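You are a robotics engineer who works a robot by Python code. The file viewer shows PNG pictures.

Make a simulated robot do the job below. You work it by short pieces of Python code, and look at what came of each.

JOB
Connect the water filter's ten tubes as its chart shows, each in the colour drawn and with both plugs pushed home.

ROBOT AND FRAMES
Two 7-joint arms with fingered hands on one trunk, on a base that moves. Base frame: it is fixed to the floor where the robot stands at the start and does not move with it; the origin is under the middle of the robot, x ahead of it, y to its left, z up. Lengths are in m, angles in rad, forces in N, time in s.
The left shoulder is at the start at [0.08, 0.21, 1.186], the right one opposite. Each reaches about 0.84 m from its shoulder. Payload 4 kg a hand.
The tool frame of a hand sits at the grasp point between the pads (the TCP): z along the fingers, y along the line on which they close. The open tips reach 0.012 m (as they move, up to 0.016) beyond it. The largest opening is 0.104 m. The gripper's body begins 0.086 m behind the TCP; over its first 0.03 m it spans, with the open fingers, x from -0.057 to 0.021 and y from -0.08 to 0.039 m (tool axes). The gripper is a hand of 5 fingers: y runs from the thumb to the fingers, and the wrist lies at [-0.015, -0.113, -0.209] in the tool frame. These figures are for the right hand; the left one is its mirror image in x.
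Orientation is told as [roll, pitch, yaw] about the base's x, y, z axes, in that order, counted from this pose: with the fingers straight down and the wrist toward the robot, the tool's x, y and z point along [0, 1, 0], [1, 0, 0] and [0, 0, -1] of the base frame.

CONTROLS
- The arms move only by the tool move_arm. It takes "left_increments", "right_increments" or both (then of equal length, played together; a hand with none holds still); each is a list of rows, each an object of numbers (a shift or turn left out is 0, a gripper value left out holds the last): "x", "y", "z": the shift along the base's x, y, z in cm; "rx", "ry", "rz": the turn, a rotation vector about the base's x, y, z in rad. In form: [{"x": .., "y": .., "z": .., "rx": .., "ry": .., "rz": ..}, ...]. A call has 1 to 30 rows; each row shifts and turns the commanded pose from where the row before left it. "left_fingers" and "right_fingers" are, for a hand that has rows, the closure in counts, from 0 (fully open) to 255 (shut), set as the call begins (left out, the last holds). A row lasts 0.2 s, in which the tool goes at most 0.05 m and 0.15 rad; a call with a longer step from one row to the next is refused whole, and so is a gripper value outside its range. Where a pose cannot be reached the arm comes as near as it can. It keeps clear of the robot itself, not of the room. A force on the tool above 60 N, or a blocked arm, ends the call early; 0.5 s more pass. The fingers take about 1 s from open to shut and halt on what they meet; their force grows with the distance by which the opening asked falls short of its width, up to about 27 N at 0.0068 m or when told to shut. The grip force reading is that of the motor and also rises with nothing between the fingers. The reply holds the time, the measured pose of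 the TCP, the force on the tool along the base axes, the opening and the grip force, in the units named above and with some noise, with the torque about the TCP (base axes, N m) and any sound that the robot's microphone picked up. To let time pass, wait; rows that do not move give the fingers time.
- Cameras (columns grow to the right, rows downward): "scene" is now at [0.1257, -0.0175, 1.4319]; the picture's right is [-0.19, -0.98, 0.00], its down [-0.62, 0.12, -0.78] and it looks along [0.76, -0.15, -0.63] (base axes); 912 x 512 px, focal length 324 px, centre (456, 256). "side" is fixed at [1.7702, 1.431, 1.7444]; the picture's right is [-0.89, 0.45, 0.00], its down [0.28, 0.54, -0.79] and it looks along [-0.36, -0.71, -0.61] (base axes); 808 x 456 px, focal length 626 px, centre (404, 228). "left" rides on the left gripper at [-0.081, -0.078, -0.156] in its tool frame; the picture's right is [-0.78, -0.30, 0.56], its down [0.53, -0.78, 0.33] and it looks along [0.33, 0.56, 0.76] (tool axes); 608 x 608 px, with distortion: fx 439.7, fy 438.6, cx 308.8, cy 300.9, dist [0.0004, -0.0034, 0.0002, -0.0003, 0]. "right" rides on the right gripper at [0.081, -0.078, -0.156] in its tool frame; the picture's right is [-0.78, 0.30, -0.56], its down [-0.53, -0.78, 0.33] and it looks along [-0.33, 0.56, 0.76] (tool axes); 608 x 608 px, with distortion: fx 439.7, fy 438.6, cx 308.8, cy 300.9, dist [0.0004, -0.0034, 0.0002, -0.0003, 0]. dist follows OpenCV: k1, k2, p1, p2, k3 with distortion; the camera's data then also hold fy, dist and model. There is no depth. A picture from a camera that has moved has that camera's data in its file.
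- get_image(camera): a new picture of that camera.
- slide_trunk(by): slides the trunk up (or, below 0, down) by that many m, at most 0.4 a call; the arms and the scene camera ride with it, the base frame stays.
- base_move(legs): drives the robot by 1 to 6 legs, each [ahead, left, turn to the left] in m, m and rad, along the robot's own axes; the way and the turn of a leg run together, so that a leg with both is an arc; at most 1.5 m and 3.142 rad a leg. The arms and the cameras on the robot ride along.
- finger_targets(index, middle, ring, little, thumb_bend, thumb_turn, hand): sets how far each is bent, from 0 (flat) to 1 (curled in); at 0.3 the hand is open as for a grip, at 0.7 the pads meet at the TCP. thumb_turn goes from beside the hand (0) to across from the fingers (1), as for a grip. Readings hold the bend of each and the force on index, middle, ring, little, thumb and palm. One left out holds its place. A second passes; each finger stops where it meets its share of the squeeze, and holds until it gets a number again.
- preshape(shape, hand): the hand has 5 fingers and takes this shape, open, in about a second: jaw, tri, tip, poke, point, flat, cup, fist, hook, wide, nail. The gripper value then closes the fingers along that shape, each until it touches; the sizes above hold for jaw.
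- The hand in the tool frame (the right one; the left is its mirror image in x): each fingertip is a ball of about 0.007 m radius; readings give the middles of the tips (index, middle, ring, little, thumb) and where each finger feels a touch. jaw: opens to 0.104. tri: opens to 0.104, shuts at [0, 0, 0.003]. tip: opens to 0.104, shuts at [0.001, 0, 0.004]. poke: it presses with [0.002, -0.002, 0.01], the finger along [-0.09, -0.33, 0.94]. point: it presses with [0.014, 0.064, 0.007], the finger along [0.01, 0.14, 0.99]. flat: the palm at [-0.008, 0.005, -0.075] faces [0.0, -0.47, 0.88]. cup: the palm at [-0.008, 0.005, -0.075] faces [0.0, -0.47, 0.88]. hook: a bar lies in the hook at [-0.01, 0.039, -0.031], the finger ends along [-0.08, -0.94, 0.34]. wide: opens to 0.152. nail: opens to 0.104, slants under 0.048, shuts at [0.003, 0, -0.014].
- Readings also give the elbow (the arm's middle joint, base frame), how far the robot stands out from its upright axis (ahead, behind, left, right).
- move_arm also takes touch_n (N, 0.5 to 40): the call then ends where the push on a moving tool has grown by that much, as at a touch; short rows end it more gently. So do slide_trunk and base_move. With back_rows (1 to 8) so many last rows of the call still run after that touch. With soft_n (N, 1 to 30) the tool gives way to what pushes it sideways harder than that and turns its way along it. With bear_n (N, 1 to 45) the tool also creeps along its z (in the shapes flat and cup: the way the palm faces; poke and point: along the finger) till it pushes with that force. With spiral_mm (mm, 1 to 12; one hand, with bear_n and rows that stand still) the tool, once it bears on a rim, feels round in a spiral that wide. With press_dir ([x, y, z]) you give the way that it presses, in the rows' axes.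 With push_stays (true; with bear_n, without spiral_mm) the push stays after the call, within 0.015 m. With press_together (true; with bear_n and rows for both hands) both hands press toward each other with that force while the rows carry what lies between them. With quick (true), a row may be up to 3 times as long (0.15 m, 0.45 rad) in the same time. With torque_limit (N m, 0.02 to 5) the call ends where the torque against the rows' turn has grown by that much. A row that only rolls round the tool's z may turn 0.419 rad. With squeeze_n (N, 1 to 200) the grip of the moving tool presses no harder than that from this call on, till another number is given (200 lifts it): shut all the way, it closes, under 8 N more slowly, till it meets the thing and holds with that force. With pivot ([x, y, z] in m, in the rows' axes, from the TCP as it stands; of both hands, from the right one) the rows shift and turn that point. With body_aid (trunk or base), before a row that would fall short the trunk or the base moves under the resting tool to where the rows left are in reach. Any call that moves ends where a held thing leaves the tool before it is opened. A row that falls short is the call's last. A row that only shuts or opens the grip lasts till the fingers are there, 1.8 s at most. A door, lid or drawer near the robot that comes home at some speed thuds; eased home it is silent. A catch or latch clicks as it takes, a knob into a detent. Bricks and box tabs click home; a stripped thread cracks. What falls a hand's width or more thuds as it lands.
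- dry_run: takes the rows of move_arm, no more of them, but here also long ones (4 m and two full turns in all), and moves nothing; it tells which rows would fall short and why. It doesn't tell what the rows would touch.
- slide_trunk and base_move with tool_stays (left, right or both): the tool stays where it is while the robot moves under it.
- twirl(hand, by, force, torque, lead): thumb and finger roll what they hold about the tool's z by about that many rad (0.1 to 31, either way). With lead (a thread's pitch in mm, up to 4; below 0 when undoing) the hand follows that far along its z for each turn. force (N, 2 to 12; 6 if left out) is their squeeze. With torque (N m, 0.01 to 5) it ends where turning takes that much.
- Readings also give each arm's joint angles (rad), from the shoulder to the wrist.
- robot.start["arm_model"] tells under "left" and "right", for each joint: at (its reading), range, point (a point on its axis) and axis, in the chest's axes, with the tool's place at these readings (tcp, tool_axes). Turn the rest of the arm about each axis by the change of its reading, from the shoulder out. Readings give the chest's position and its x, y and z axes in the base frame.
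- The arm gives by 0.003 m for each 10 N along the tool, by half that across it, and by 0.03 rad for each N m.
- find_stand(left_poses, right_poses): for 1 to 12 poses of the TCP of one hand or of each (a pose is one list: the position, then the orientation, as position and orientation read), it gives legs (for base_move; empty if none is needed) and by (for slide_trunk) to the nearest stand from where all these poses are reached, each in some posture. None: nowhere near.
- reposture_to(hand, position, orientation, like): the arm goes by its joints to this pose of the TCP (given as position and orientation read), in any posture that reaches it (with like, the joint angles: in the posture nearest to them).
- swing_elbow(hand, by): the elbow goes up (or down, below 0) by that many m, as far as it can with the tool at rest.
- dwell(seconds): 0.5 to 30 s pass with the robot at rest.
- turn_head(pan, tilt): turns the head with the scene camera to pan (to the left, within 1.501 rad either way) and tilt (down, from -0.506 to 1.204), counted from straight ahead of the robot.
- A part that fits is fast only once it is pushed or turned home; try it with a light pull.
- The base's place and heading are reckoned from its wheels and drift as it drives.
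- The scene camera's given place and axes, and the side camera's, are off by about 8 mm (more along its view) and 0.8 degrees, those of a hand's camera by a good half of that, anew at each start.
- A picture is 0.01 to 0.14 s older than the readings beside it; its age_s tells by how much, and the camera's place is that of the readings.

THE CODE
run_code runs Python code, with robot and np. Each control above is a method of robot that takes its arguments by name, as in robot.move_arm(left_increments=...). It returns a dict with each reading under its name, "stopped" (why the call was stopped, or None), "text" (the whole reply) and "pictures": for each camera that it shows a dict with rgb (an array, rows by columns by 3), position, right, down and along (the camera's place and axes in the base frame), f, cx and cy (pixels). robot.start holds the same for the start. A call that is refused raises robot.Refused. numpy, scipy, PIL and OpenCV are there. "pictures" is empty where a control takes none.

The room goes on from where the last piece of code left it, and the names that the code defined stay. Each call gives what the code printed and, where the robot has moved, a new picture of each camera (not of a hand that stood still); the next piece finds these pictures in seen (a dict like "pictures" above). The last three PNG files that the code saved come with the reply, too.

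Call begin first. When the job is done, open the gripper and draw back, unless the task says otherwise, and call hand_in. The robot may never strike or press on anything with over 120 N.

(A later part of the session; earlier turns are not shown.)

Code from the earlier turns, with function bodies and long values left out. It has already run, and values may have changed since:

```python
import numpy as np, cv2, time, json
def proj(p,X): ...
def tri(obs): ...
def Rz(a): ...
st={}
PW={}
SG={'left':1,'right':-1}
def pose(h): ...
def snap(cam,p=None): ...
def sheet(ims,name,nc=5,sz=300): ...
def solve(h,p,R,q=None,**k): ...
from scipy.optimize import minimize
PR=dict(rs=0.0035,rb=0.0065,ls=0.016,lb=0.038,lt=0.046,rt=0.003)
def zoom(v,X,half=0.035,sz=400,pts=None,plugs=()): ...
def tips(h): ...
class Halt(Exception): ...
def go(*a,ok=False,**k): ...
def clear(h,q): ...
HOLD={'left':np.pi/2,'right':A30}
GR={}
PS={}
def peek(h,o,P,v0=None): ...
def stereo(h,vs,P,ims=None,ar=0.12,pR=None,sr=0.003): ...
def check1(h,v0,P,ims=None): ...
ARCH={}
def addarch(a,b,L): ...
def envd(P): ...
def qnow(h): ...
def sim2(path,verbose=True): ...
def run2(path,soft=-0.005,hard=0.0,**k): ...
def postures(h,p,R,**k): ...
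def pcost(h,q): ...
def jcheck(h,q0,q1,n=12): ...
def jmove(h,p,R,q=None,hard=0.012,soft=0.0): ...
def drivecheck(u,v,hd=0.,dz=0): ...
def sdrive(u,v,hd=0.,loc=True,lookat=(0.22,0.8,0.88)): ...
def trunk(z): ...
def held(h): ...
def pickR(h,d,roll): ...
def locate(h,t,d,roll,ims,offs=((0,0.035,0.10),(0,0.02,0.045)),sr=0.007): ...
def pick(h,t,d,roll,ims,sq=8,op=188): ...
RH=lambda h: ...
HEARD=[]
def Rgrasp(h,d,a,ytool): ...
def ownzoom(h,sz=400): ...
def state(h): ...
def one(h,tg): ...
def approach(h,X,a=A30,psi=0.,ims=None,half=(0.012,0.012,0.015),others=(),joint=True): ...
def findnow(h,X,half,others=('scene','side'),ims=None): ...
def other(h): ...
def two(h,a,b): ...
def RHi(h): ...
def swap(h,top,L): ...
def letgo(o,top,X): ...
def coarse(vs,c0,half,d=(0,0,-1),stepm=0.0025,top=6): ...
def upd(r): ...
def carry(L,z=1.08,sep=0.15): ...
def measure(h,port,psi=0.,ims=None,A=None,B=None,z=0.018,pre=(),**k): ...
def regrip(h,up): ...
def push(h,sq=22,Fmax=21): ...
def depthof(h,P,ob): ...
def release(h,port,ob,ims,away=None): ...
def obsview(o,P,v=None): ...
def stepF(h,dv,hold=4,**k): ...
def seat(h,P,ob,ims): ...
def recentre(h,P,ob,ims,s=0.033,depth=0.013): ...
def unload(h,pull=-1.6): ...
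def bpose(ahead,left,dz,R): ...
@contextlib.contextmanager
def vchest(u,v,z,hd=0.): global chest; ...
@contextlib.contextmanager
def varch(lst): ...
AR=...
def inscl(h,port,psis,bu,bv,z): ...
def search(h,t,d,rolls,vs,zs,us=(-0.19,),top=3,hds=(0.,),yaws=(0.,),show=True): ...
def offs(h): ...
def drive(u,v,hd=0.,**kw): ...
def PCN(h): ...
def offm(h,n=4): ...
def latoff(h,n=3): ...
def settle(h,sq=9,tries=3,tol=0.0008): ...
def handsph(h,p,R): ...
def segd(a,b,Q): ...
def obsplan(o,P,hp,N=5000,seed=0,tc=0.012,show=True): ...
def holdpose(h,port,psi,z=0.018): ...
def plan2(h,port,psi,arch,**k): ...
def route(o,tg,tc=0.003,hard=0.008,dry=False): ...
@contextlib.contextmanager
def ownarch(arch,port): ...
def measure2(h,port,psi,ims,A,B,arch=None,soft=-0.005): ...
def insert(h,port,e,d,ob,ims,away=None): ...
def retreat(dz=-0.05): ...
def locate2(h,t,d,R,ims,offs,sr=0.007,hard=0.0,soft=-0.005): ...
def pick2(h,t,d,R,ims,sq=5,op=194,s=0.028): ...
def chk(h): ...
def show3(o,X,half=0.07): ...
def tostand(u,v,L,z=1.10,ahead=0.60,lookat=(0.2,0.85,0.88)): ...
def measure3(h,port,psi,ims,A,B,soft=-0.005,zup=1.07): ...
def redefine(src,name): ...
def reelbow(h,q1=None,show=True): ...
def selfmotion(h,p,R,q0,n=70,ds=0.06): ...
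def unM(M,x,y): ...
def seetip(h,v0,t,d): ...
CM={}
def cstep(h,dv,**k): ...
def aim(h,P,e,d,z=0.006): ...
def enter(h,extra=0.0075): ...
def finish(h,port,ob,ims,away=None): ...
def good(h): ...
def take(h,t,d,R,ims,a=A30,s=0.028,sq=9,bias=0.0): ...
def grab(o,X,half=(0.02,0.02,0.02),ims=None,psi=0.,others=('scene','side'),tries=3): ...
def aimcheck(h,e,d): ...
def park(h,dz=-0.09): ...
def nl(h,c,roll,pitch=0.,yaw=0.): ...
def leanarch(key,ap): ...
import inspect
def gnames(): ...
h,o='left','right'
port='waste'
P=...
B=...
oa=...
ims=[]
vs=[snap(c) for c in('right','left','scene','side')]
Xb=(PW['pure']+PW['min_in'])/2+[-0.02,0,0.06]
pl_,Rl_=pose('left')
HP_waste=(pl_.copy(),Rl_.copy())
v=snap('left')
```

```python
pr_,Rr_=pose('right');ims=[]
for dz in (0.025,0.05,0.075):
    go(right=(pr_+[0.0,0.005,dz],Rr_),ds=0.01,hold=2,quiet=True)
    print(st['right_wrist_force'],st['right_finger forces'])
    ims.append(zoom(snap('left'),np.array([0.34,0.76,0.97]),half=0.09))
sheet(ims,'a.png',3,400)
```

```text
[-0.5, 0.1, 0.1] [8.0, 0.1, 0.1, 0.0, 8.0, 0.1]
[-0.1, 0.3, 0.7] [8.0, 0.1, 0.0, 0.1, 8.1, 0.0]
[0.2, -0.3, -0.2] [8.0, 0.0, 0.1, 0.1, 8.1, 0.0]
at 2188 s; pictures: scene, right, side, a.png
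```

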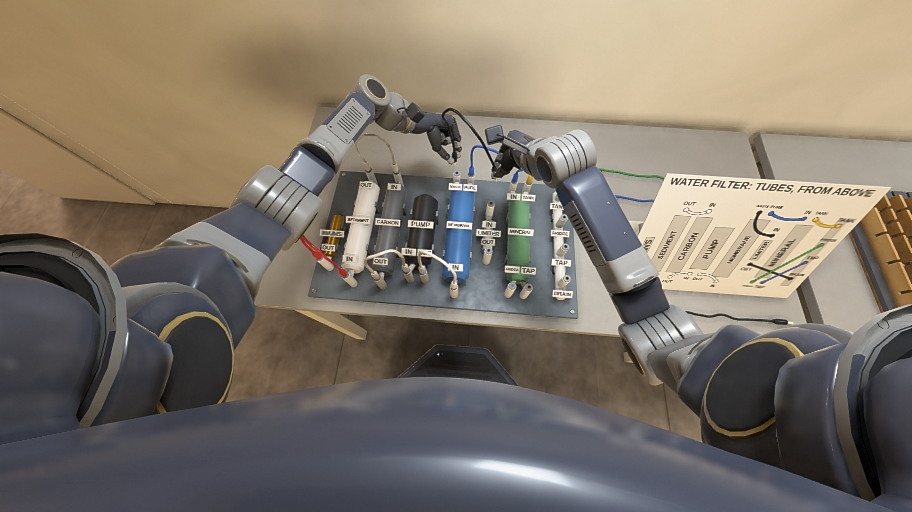

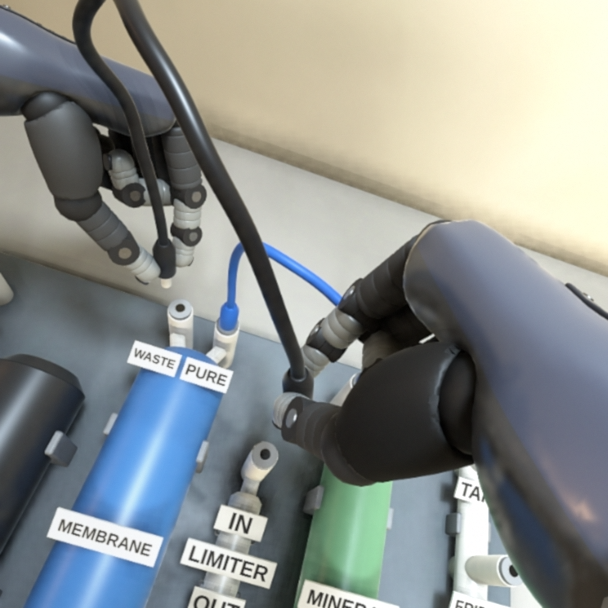

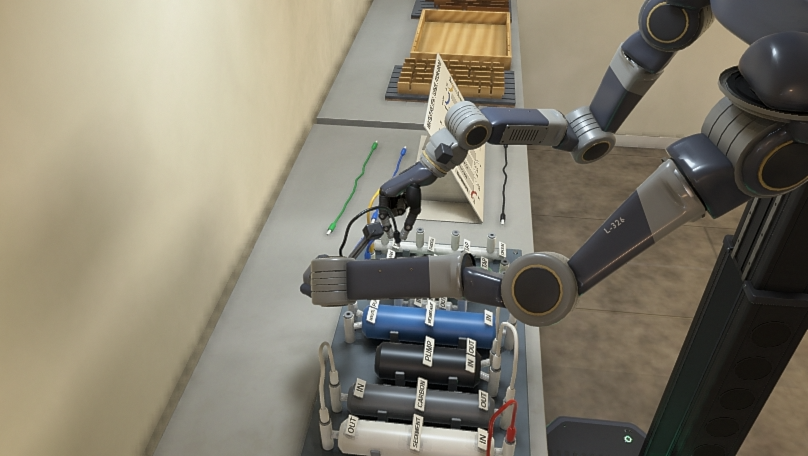

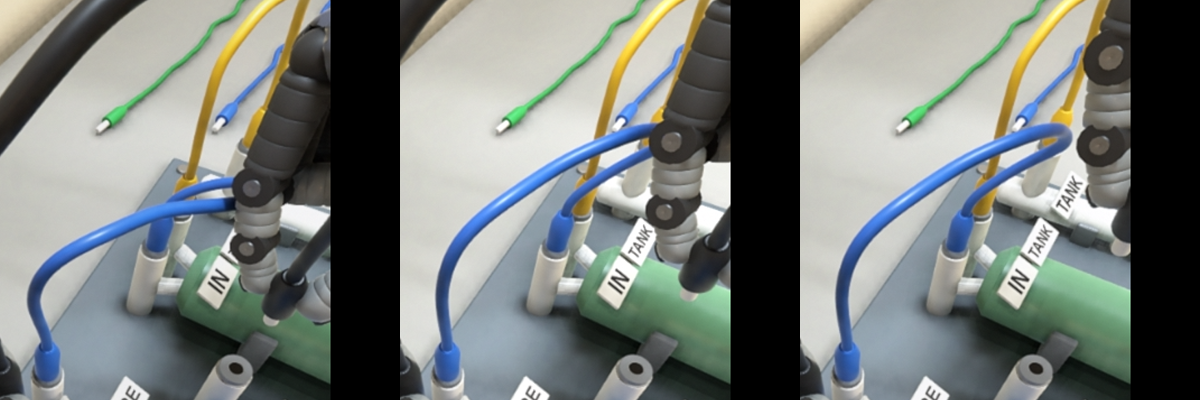

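```python
vs=[snap(c) for c in('right','left','scene')]
Q0=ARCH['pure'].copy()
def leaned(Q,dv):
    k=np.argmax(Q[:,2]);w=np.clip((Q[:,2]-0.913)/(Q[k,2]-0.913),0,1)[:,None];return Q+w**1.3*dv
def bluem(v):
    a=v['rgb'].astype(float);m=((a[...,2]>a[...,0]+60)&(a[...,2]>a[...,1]+35)).astype(np.uint8)
    import cv2
    m=m&~cv2.morphologyEx(m,cv2.MORPH_OPEN,np.ones((19,19),np.uint8)) if v['cam']!='scene' else m&~cv2.morphologyEx(m,cv2.MORPH_OPEN,np.ones((7,7),np.uint8))
    return cv2.distanceTransform((1-m).astype(np.uint8),cv2.DIST_L2,3)
DT=[bluem(v) for v in vs]
def cost(dv):
    Q=leaned(Q0,dv)[:25];c=0
    for v,D_ in zip(vs,DT):
        uv=np.array([proj(v,X_) for X_ in Q]);H_,W_=D_.shape
        dd=D_[np.clip(uv[:,1].astype(int),0,H_-1),np.clip(uv[:,0].astype(int),0,W_-1)]*np.linalg.norm(Q-v['position'],axis=1)/v['f']
        c+=np.minimum(dd,0.012).mean()
    return c
cands=[np.array([a,0,b]) for a in np.arange(-0.09,0.02,0.005) for b in np.arange(-0.05,0.01,0.005)]
dv=min(cands,key=cost);print(dv,cost(dv),Q0[:,2].max())
Qn=leaned(Q0,dv)
sheet([zoom(v,np.array([0.35,0.78,0.96]),half=0.09,pts=list(Qn)) for v in vs],'a.png',3,400)
```

```text
[ 0.    0.   -0.05] 0.01698392224711566 1.0406968343250058
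at 2188 s; pictures: a.png
```

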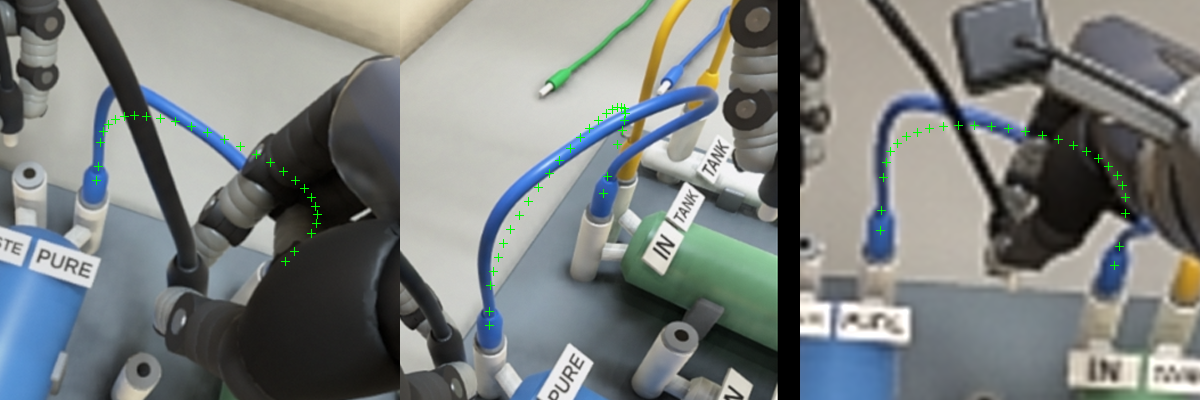

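```python
from scipy.interpolate import CubicSpline
def spl(a,b,x):
    A_,B_=PW[a],PW[b];K=np.vstack([A_+[0,0,0.032],A_+[0,0,0.045],x.reshape(-1,3),B_+[0,0,0.045],B_+[0,0,0.032]])
    s_=np.r_[0,np.cumsum(np.linalg.norm(np.diff(K,axis=0),axis=1))];return CubicSpline(s_,K)(np.linspace(0,s_[-1],40))
def cost2(x):
    Q=spl('pure','min_in',x);c=0
    for v,D_ in zip(vs,DT):
        uv=np.array([proj(v,X_) for X_ in Q]);H_,W_=D_.shape
        dd=D_[np.clip(uv[:,1].astype(int),0,H_-1),np.clip(uv[:,0].astype(int),0,W_-1)]*np.linalg.norm(Q-v['position'],axis=1)/v['f']
        c+=np.minimum(dd,0.012 if v['cam']=='left' else 0.006).mean()
    Ln=np.linalg.norm(np.diff(Q,axis=0),axis=1).sum()
    return c+0.1*abs(Ln-0.275)
best=None
for x0 in ([0.375,0.825,0.99,0.35,0.77,1.0,0.33,0.715,0.985],[0.375,0.825,1.0,0.345,0.76,1.01,0.32,0.71,0.99]):
    r_fit=minimize(cost2,np.array(x0),method='Nelder-Mead',options=dict(initial_simplex=np.vstack([x0,x0+0.012*np.eye(9)]),maxfev=900))
    if best is None or r_fit.fun<best.fun: best=r_fit
print(best.x.reshape(-1,3),best.fun)
Qn=spl('pure','min_in',best.x)
sheet([zoom(v,np.array([0.35,0.78,0.96]),half=0.09,pts=list(Qn)) for v in vs],'a.png',3,400)
```

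```text
[[0.3716 0.8258 0.9921]
 [0.3513 0.7627 0.9922]
 [0.3327 0.7242 0.9895]] 0.008409090356256609
at 2188 s; pictures: a.png
```

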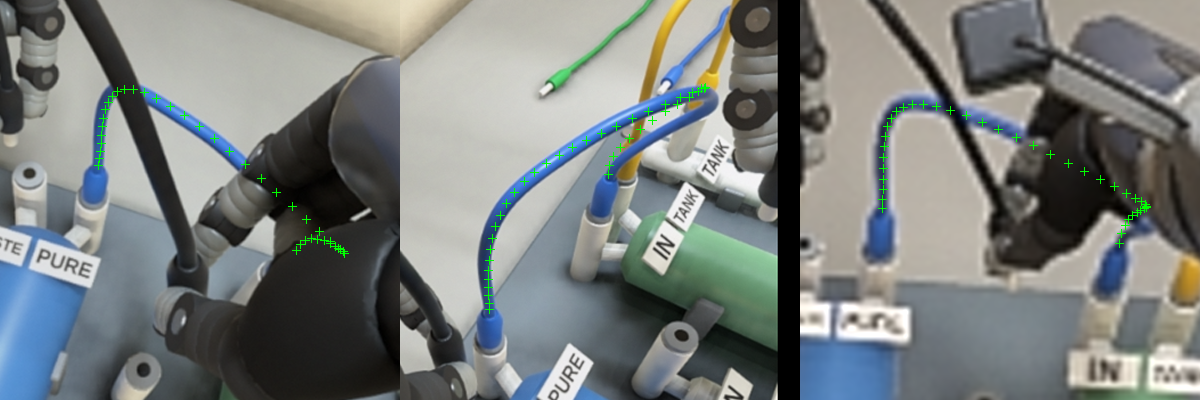

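```python
xx=best.x.reshape(-1,3).copy();xx[2]=[0.323,0.716,0.98];ARCH['pure']=spl('pure','min_in',xx.ravel())
src=inspect.getsource(obsplanw).replace("umax=185,minsep=0.11):","umax=185,minsep=0.11,dumax=-0.06):").replace("rng.uniform(-0.17,0.04),SG[o]*rng.uniform(0.01,0.17)","rng.uniform(-0.17,dumax),SG[o]*rng.uniform(0.01,0.2)")
redefine(src,'obsplanw')
try:
    run2([one('left',(HP_waste[0]+[0,0,0.03],HP_waste[1])),one('left',(HP_waste[0]+[0,0,0.008],HP_waste[1]))],ds=0.015,hold=1,quiet=True)
    A,B=obsplanw(o,P,pose(h),N=14000,tc=0.016,umax=230)
    print(route(o,A,dry=True)[0])
except Halt as ex: print('HALT',ex)
print(clear('right',qnow('right')))
```

```text
obs 250 angle 0.84 [(array([-0.08 , -0.182,  0.066]), np.float64(1.45), np.float64(-0.92)), (array([-0.117, -0.057,  0.054]), np.float64(1.54), np.float64(-0.08))]
0.01344144340485963
[0.2215 0.1355 0.2338 0.3314 0.0391]
at 2190 s; pictures: scene, left, side
```

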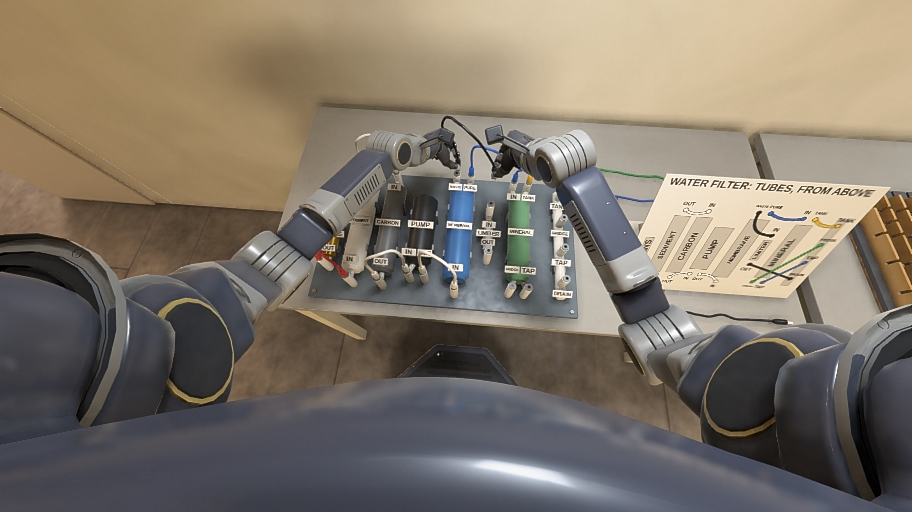

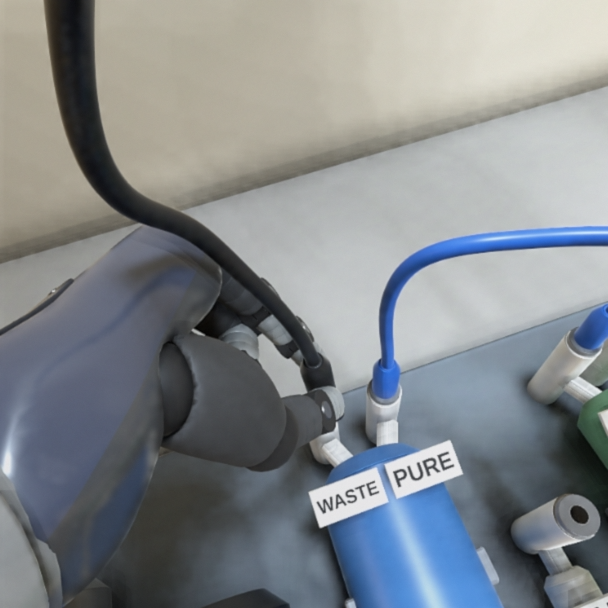

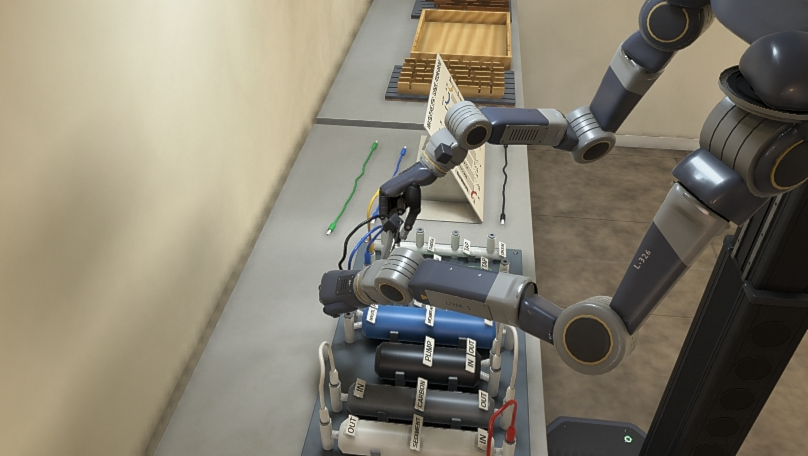

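```python
ims=[]
try:
    route(o,B);ob=obsview(o,P);route(o,A);oa=obsview(o,P)
    e,d=stereo(h,[oa,ob],P,ims,ar=0.2,sr=0.004)
    for hh in SG: chk(hh)
except Halt as ex: print('HALT',ex)
ims+=[zoom(v,P+[0,0,0.01],half=0.018,pts=[P,P+e,P+[0,0,e[2]]]) for v in (oa,ob)]
if ims: sheet(ims,'a.png',2,500)
```

```text
stereo tip-port [-2.1 -2.5 16.4] kin [-5.6 -3.3 13.4] d [-0.015  0.017 -1.   ] 0.31
left 2195 gap 0.0064 f 9.7 off [-0.5  0.3 -0.1]
right 2195 gap 0.0084 f 8.0 off [-0.6  0.8 -0.3]
at 2195 s; pictures: scene, right, side, a.png
```

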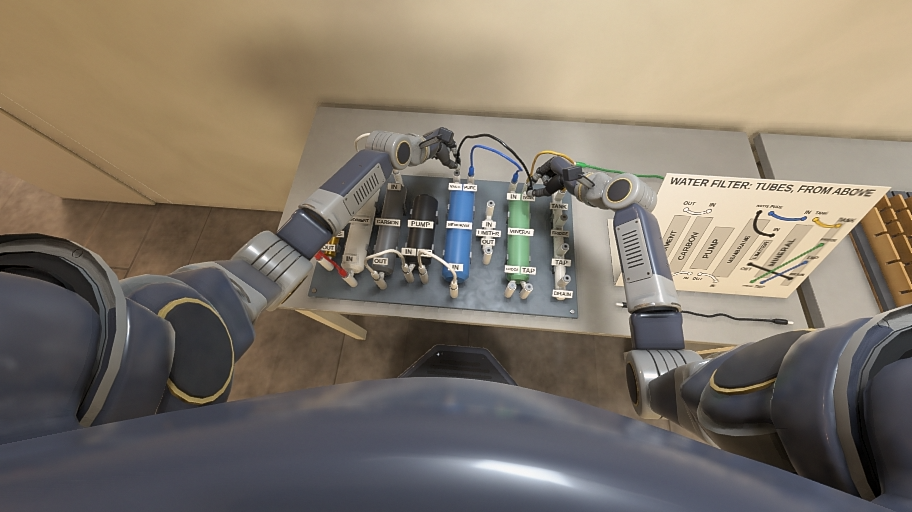

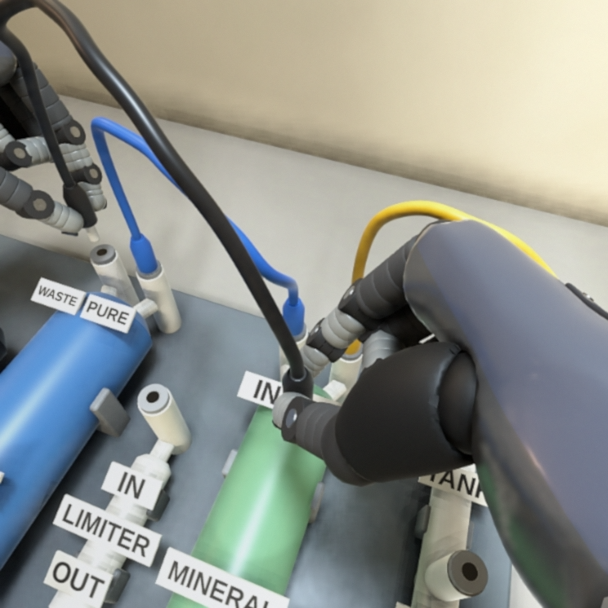

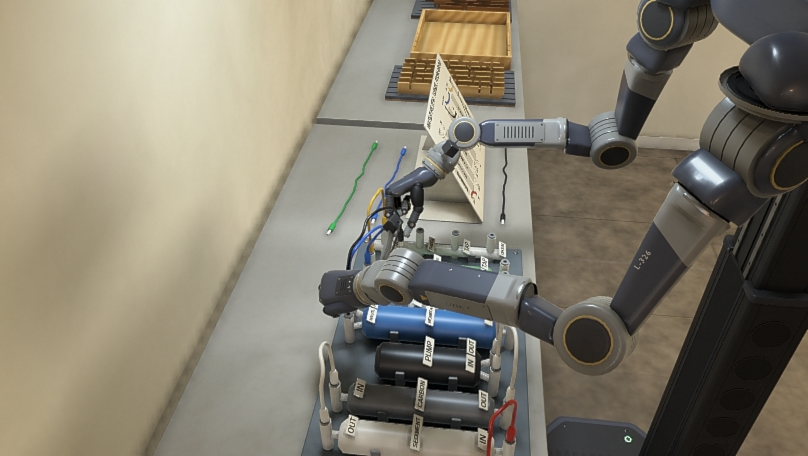

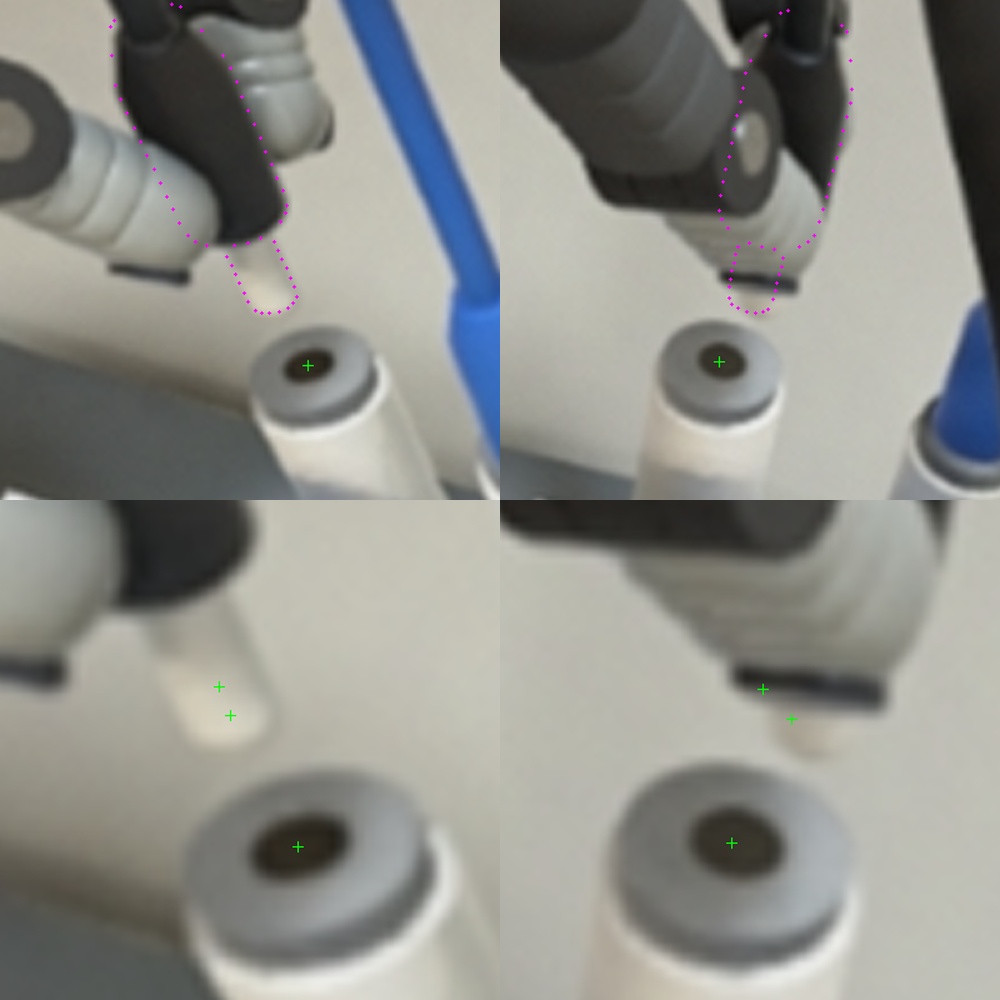

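```python
ua=unM(oa['_M'],226*0.8,(718-500)*0.8);ub=unM(ob['_M'],(812-500)*0.8,(728-500)*0.8)
try: Xt,res=tri([(oa,*ua),(ob,*ub)])
except TypeError: Xt,res=tri([(oa,ua),(ob,ub)])
print((Xt-P)*1000,res)
e2=Xt-P
ims=[]
try:
    aim(h,P,(e2*0.8+e*0.2),np.array([0,0,-1.]),z=0.008)
    oa=obsview(o,P);route(o,B);ob=obsview(o,P);route(o,A);oa2=obsview(o,P)
    e,d=stereo(h,[oa2,ob],P,None,ar=0.1,sr=0.003)
except Halt as ex: print('HALT',ex)
ims+=[zoom(v,P+[0,0,0.006],half=0.016,sz=500,pts=[P,P+[0,0,0.008]]) for v in (oa,ob,oa2)]
sheet(ims,'a.png',3,500)
```

```text
[-3.8837 -4.1114 18.0741] [0.0002, 0.0002]
stereo tip-port [ 1.  -1.1  5.5] kin [-0.8  1.6  2.8] d [-0.008 -0.047 -0.999] 0.36
at 2206 s; pictures: scene, left, side, a.png
```

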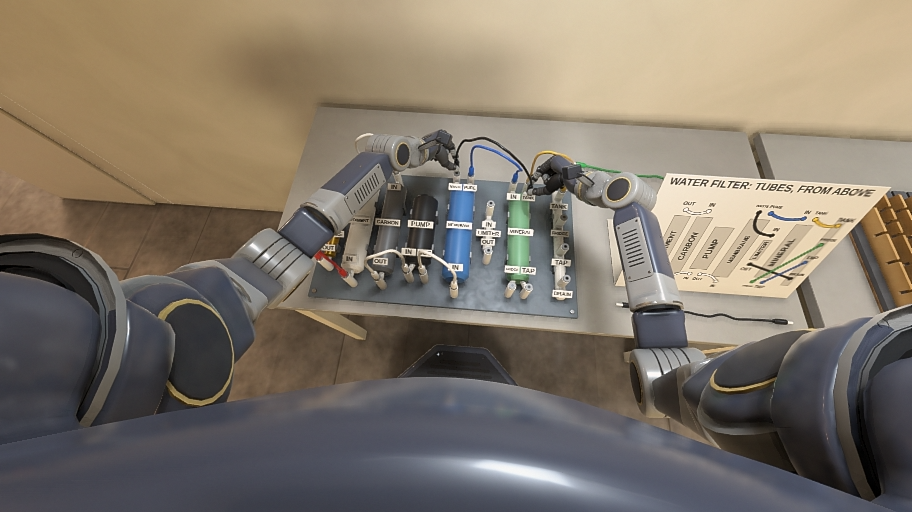

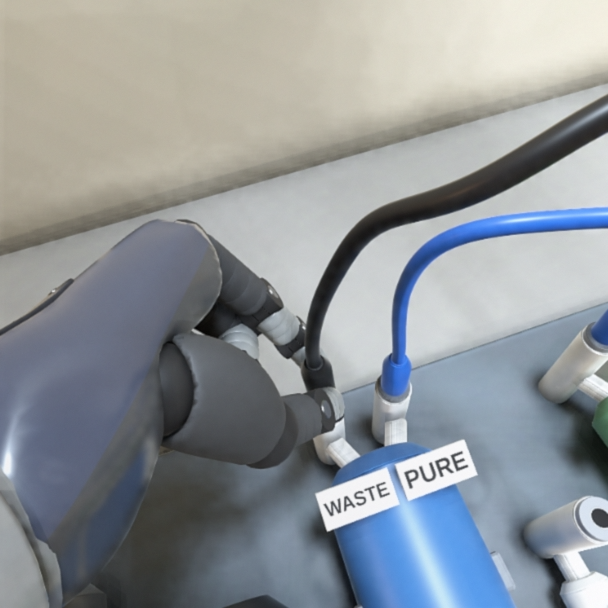

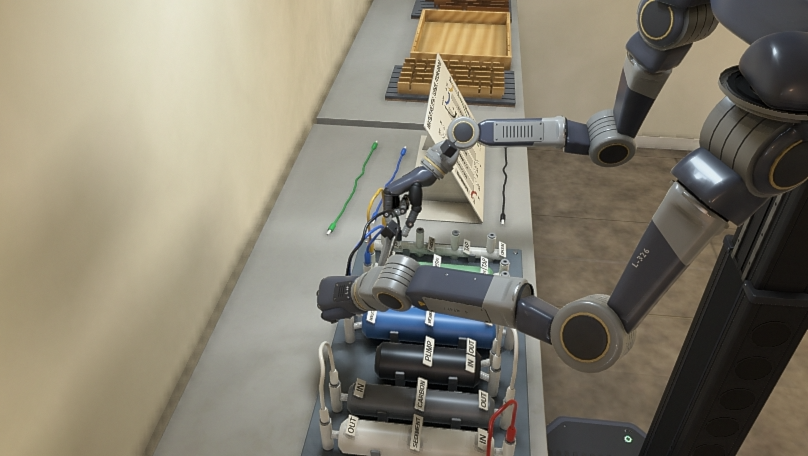

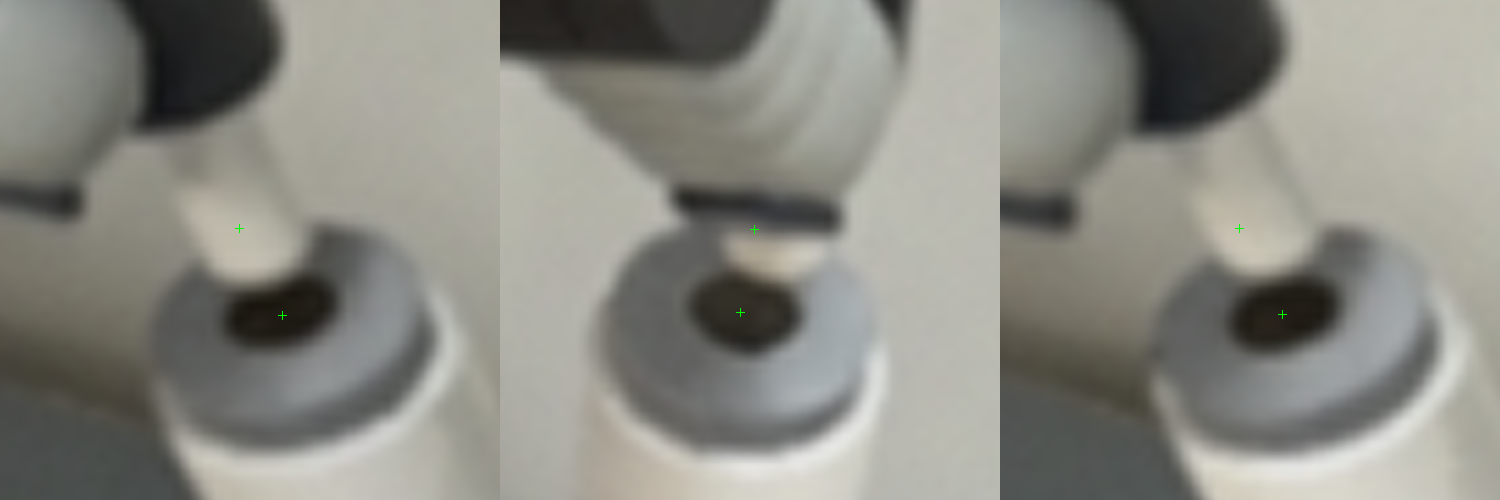

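```python
ims=[];ob=oa2
aim(h,P,np.array([0.0003,-0.00125,0.0068]),np.array([0,0,-1.]),z=0.004)
def pk():
    v=snap(o);v['position']=v['position']-ob.get('pshift',0);return zoom(v,P+[0,0,0.008],half=0.018,pts=[P,P+CM[h]])
ims.append(pk())
for i in range(8):
    F,s_=cstep(h,(0,0,-0.0015));print(round(CM[h][2]*1000,1),F.round(1),st['left_finger forces'][0],st['left_finger_gap'])
    if i in(2,4,5,6,7): ims.append(pk())
    if F[2]>5.5: break
sheet(ims,'a.png',3,400)
```

```text
2.5 [-0.1  0.  -0.3] 9.5 0.0057
1.0 [-0.2 -0.2 -0. ] 9.5 0.0057
-0.5 [0.1 0.2 0.1] 9.4 0.0057
-2.0 [ 0.1 -0.1 -0.3] 9.4 0.0058
-3.5 [0.2 0.2 0.3] 9.6 0.0058
-5.0 [ 0.7 -0.2  1.5] 10.0 0.0064
-6.5 [0.4 0.3 2.8] 10.2 0.0061
-8.0 [-0.   0.3  3.2] 9.8 0.0063
at 2216 s; pictures: scene, left, side, a.png
```

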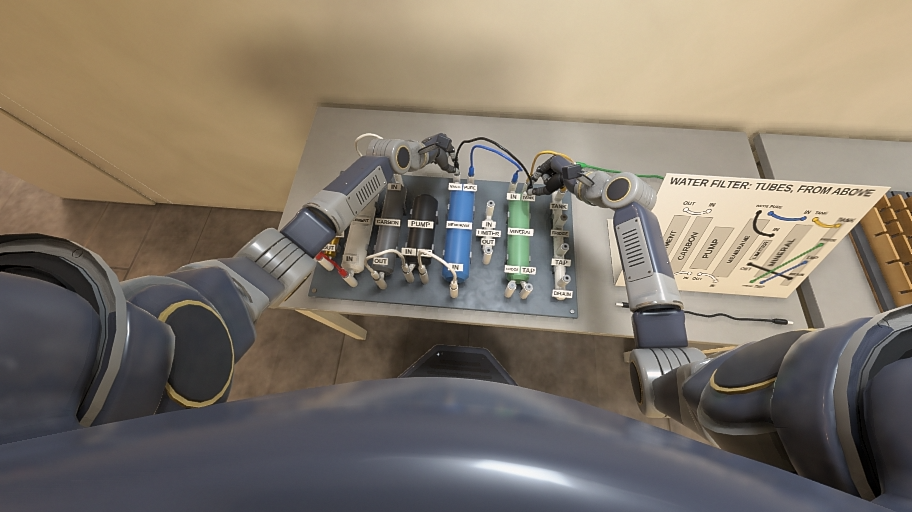

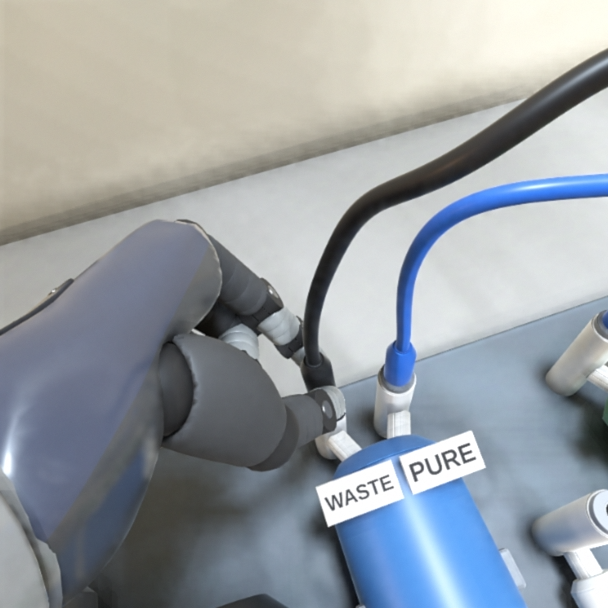

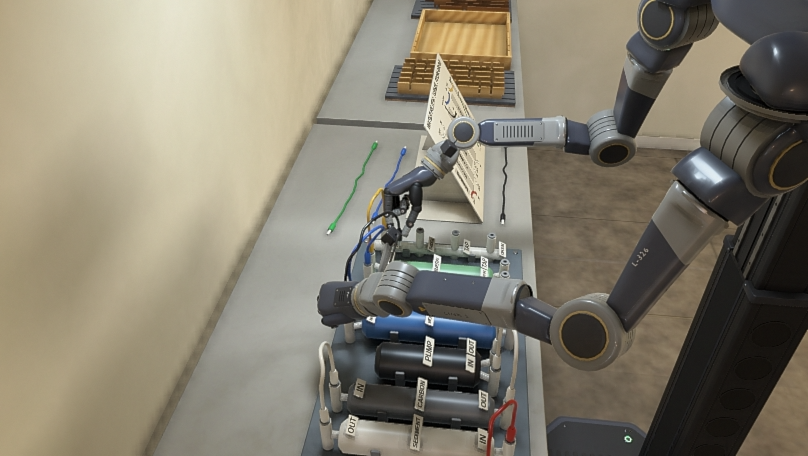

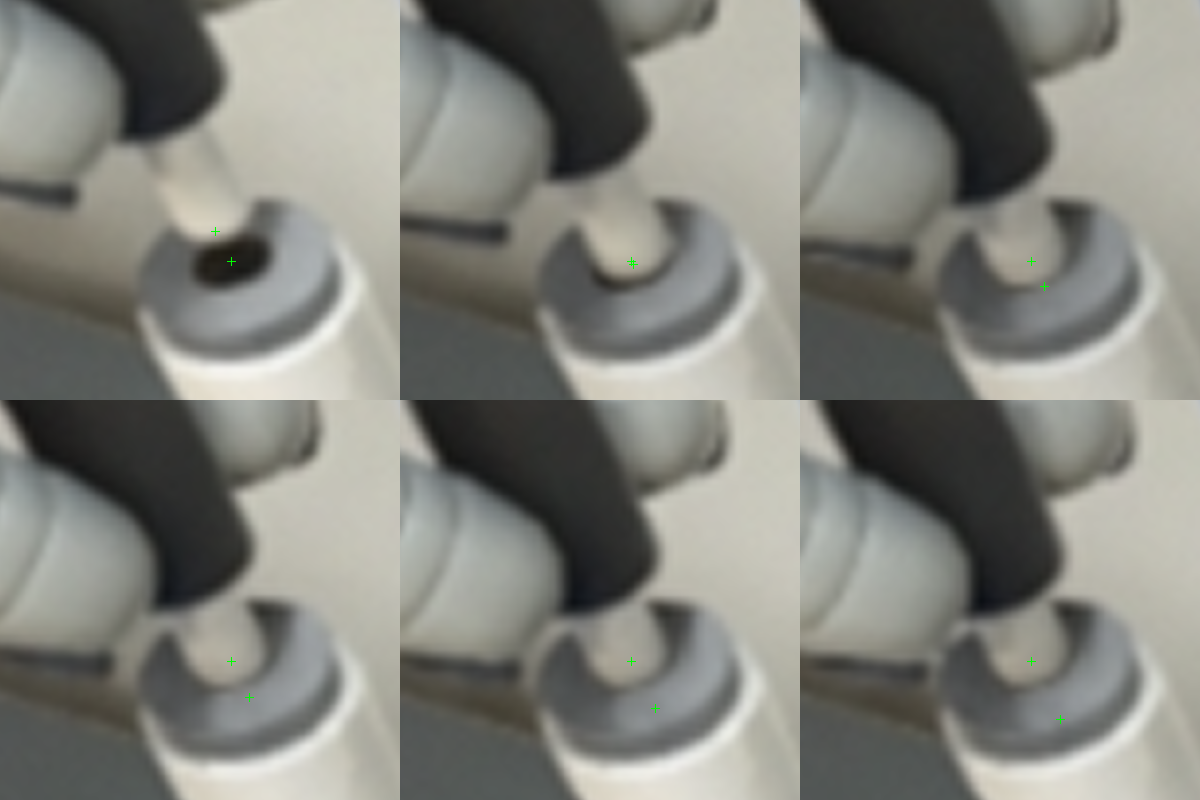

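```python
ims=[]
try:
    for i in range(6):
        F,s_=cstep(h,(0,0,-0.0015));print(round(CM[h][2]*1000,1),F.round(1))
        if F[2]>6.2 or CM[h][2]<-0.0145: break
    ims.append(peek(h,o,P,ob))
    if not seat(h,P,ob,ims): raise Halt('no snap')
    release(h,port,ob,ims,None)
    chk(o)
except Halt as ex: print('HALT',ex)
sheet(ims,'a.png',4,300);print(HEARD[-2:],pose('left')[0])
```

```text
-9.5 [-0.   0.4  3.5]
-11.0 [-1.3  0.   3.8]
-12.5 [-1.  -0.   5.1]
-14.0 [-1.3  0.3  6. ]
-15.5 [-2.  -0.1  8.1]
 recentre [1.8, 1.7, -2.0, -0.8]
 grip 20.6 [[-0.0021, 0.0046, 0.0036], [0.0, -0.0078, 0.0036]]
 push [([2, -2, -5], [-1, 0, 3], 21), ([2, -1, -6], [-2, 0, 5], 22), ([1, -1, -6], [-2, 0, 7], 22), ([1, -1, -8], [-1, 0, 10], 23), ([2, -1, -8], [-1, 0, 11], 23), ([1, -2, -10], [-1, 0, 13], 23), ([2, 0, -14], [-1, 0, 11], 22)] ['heard: snap']
 unload [8.1, 4.3, 1.6]
right 2245 gap 0.0074 f 8.6 off [ 0.7  1.1 -0.3]
[(1971.0, 'heard: thud, thud'), (2238.3, 'heard: snap')] [0.3741 0.9086 0.9255]
at 2245 s; pictures: scene, left, side, a.png
```

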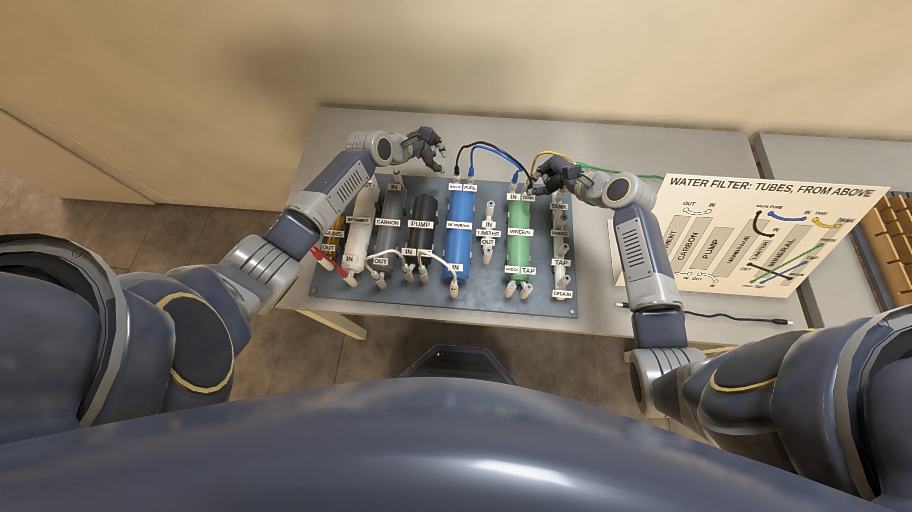

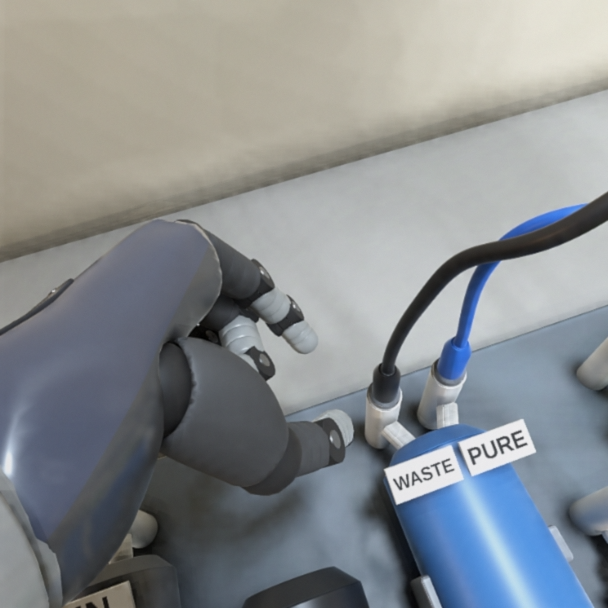

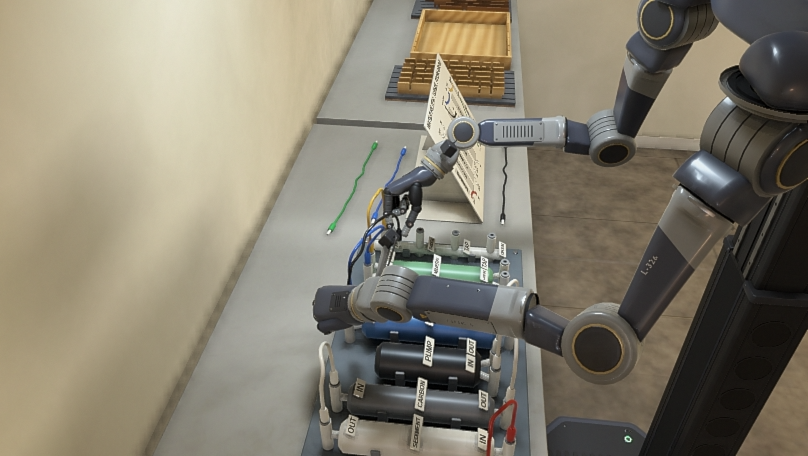

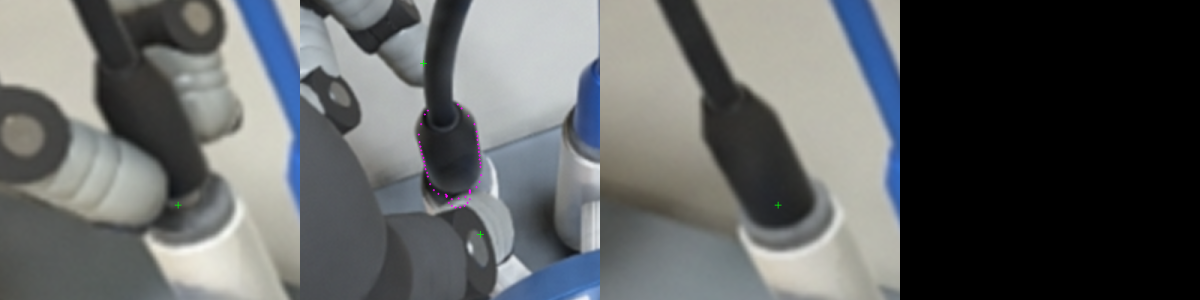

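```python
h,o='right','left';port='lim_in'
for ps in (0.3,0.15,0,-0.2,-0.4,-0.6):
    hp=holdpose(h,port,ps,-0.014);q,err=solve(h,hp[0],hp[1],qnow(h),it=60,margin=0.03);print(ps,round(err,4),clear(h,q).round(3),q.round(2))
print(GR[h],HOLD[h])
```

```text
0.3 0.0 [ 0.101  0.015  0.116  0.314 -0.027] [ 0.55  0.53 -1.02  1.01  1.16 -0.79 -0.15]
0.15 0.0 [ 0.101  0.015  0.132  0.322 -0.017] [ 0.59  0.45 -1.02  1.11  0.96 -0.72  0.07]
0 0.0 [ 0.101  0.015  0.152  0.325 -0.007] [ 0.62  0.36 -1.01  1.2   0.73 -0.67  0.31]
-0.2 0.0 [0.101 0.015 0.182 0.33  0.006] [ 0.6   0.26 -0.98  1.28  0.39 -0.63  0.66]
-0.4 0.0 [0.101 0.015 0.214 0.335 0.018] [ 0.53  0.19 -0.94  1.33  0.02 -0.64  1.08]
-0.6 0.0 [0.101 0.015 0.226 0.341 0.03 ] [ 0.44  0.17 -0.94  1.34 -0.31 -0.73  1.53]
(array([-0.0185,  0.0005,  0.031 ]), array([-0.5677,  0.0582,  0.8212])) 0.6
at 2245 s; pictures: none, as the robot has not moved
```

```python
psi=-0.4;ims=[];k='blackA';print(AR[k])
try:
    pl_,Rl_=pose('left')
    run2([one('left',(pl_+[-0.01,0.02,0.03],Rl_)),one('left',(pl_+[-0.07,0.03,0.05],Rl_))],ds=0.02,quiet=True)
    A,B=plan2(h,port,psi,AR[k],N=9000)
    P,e,d,oa,ob=measure2(h,port,psi,ims,A,B,AR[k])
    aimcheck(h,e,d);chk(h)
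except Halt as ex: print('HALT',ex)
if ims:
    ims+=[zoom(v,P+[0,0,0.01],half=0.018,pts=[P,P+e]) for v in (oa,ob)]
    sheet(ims,'a.png',2,500)
```

```text
('waste', 'lim_in', 0.32)
obs 250 angle 0.79 [(array([0.025, 0.09 , 0.053]), np.float64(1.27), np.float64(1.03)), (array([-0.004,  0.06 ,  0.051]), np.float64(1.23), np.float64(0.24))]
ik 0.0000 arms 0.117 tab/filt/chart/wall/tubes [ 0.155  0.069  0.159  0.327 -0.015] span 0.000
HALT path check
at 2247 s; pictures: scene, left, side
```

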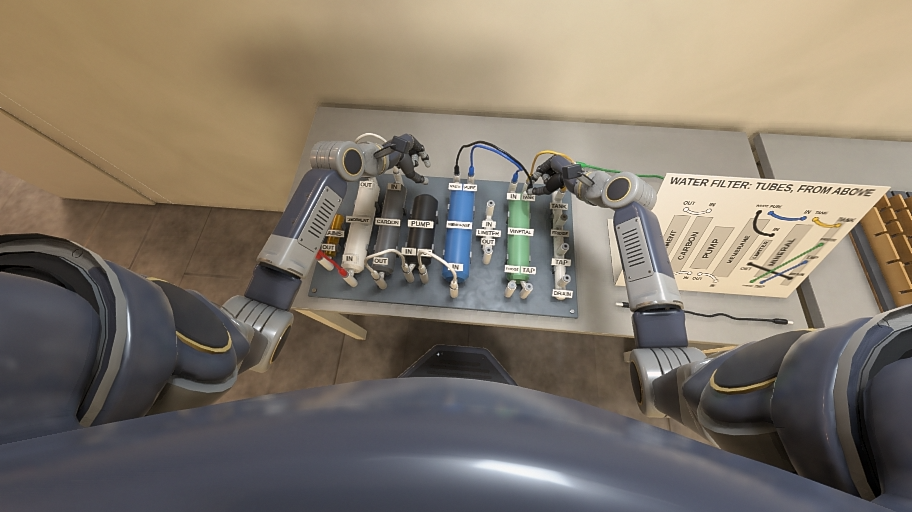

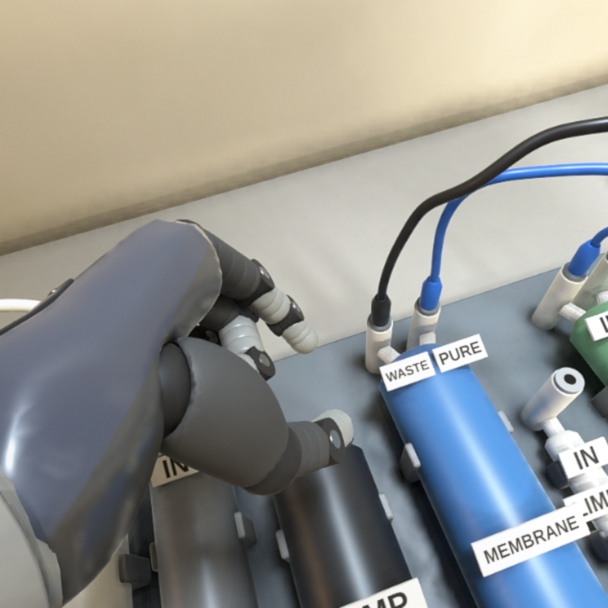

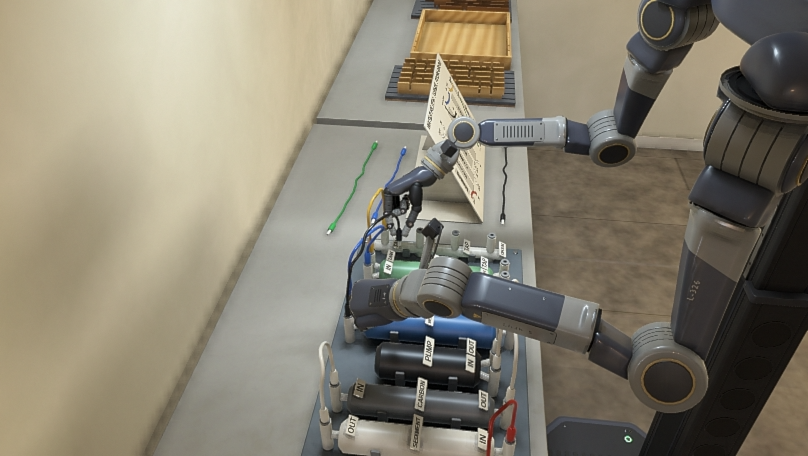

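```python
def plan2w(h,port,psi,arch,**k):
    with varch([arch]):
        key=arch[0];Q=ARCH[key];ARCH[key]=Q[np.linalg.norm(Q[:,:2]-PW[port][:2],axis=1)>0.012]
        return obsplanw(other(h),PW[port],holdpose(h,port,psi),**k)
ims=[]
try:
    A,B=plan2w(h,port,psi,AR[k],N=9000,dumax=-0.01,tc=0.025)
    pr_,Rr_=pose(h);hp=holdpose(h,port,psi,0.05)
    run2([one(h,(pr_+[-0.035,0.01,0.01],Rr_)),one(h,(hp[0]+[-0.03,0,0],hp[1]))],ds=0.02,quiet=True)
    P,e,d,oa,ob=measure2(h,port,psi,ims,A,B,AR[k])
    aimcheck(h,e,d);chk(h)
except Halt as ex: print('HALT',ex)
if ims:
    ims+=[zoom(v,P+[0,0,0.01],half=0.018,pts=[P,P+e]) for v in (oa,ob)]
    sheet(ims,'a.png',2,500)
```

```text
obs 250 angle 0.98 [(array([-0.012,  0.153,  0.048]), np.float64(1.29), np.float64(1.15)), (array([-0.037,  0.049,  0.047]), np.float64(1.25), np.float64(0.17))]
stereo tip-port [ 1.5 -2.8 19.6] kin [-0.1 -2.9 19.6] d [-0.066  0.012 -0.998] 0.35
after straightening 0.0 [0.101 0.015 0.218 0.341 0.027] [ 0.64  0.15 -1.06  1.34 -0.09 -0.57  1.15]
right 2254 gap 0.0074 f 8.5 off [-0.4  0.4 -0.1]
at 2254 s; pictures: scene, right, left, side, a.png
```

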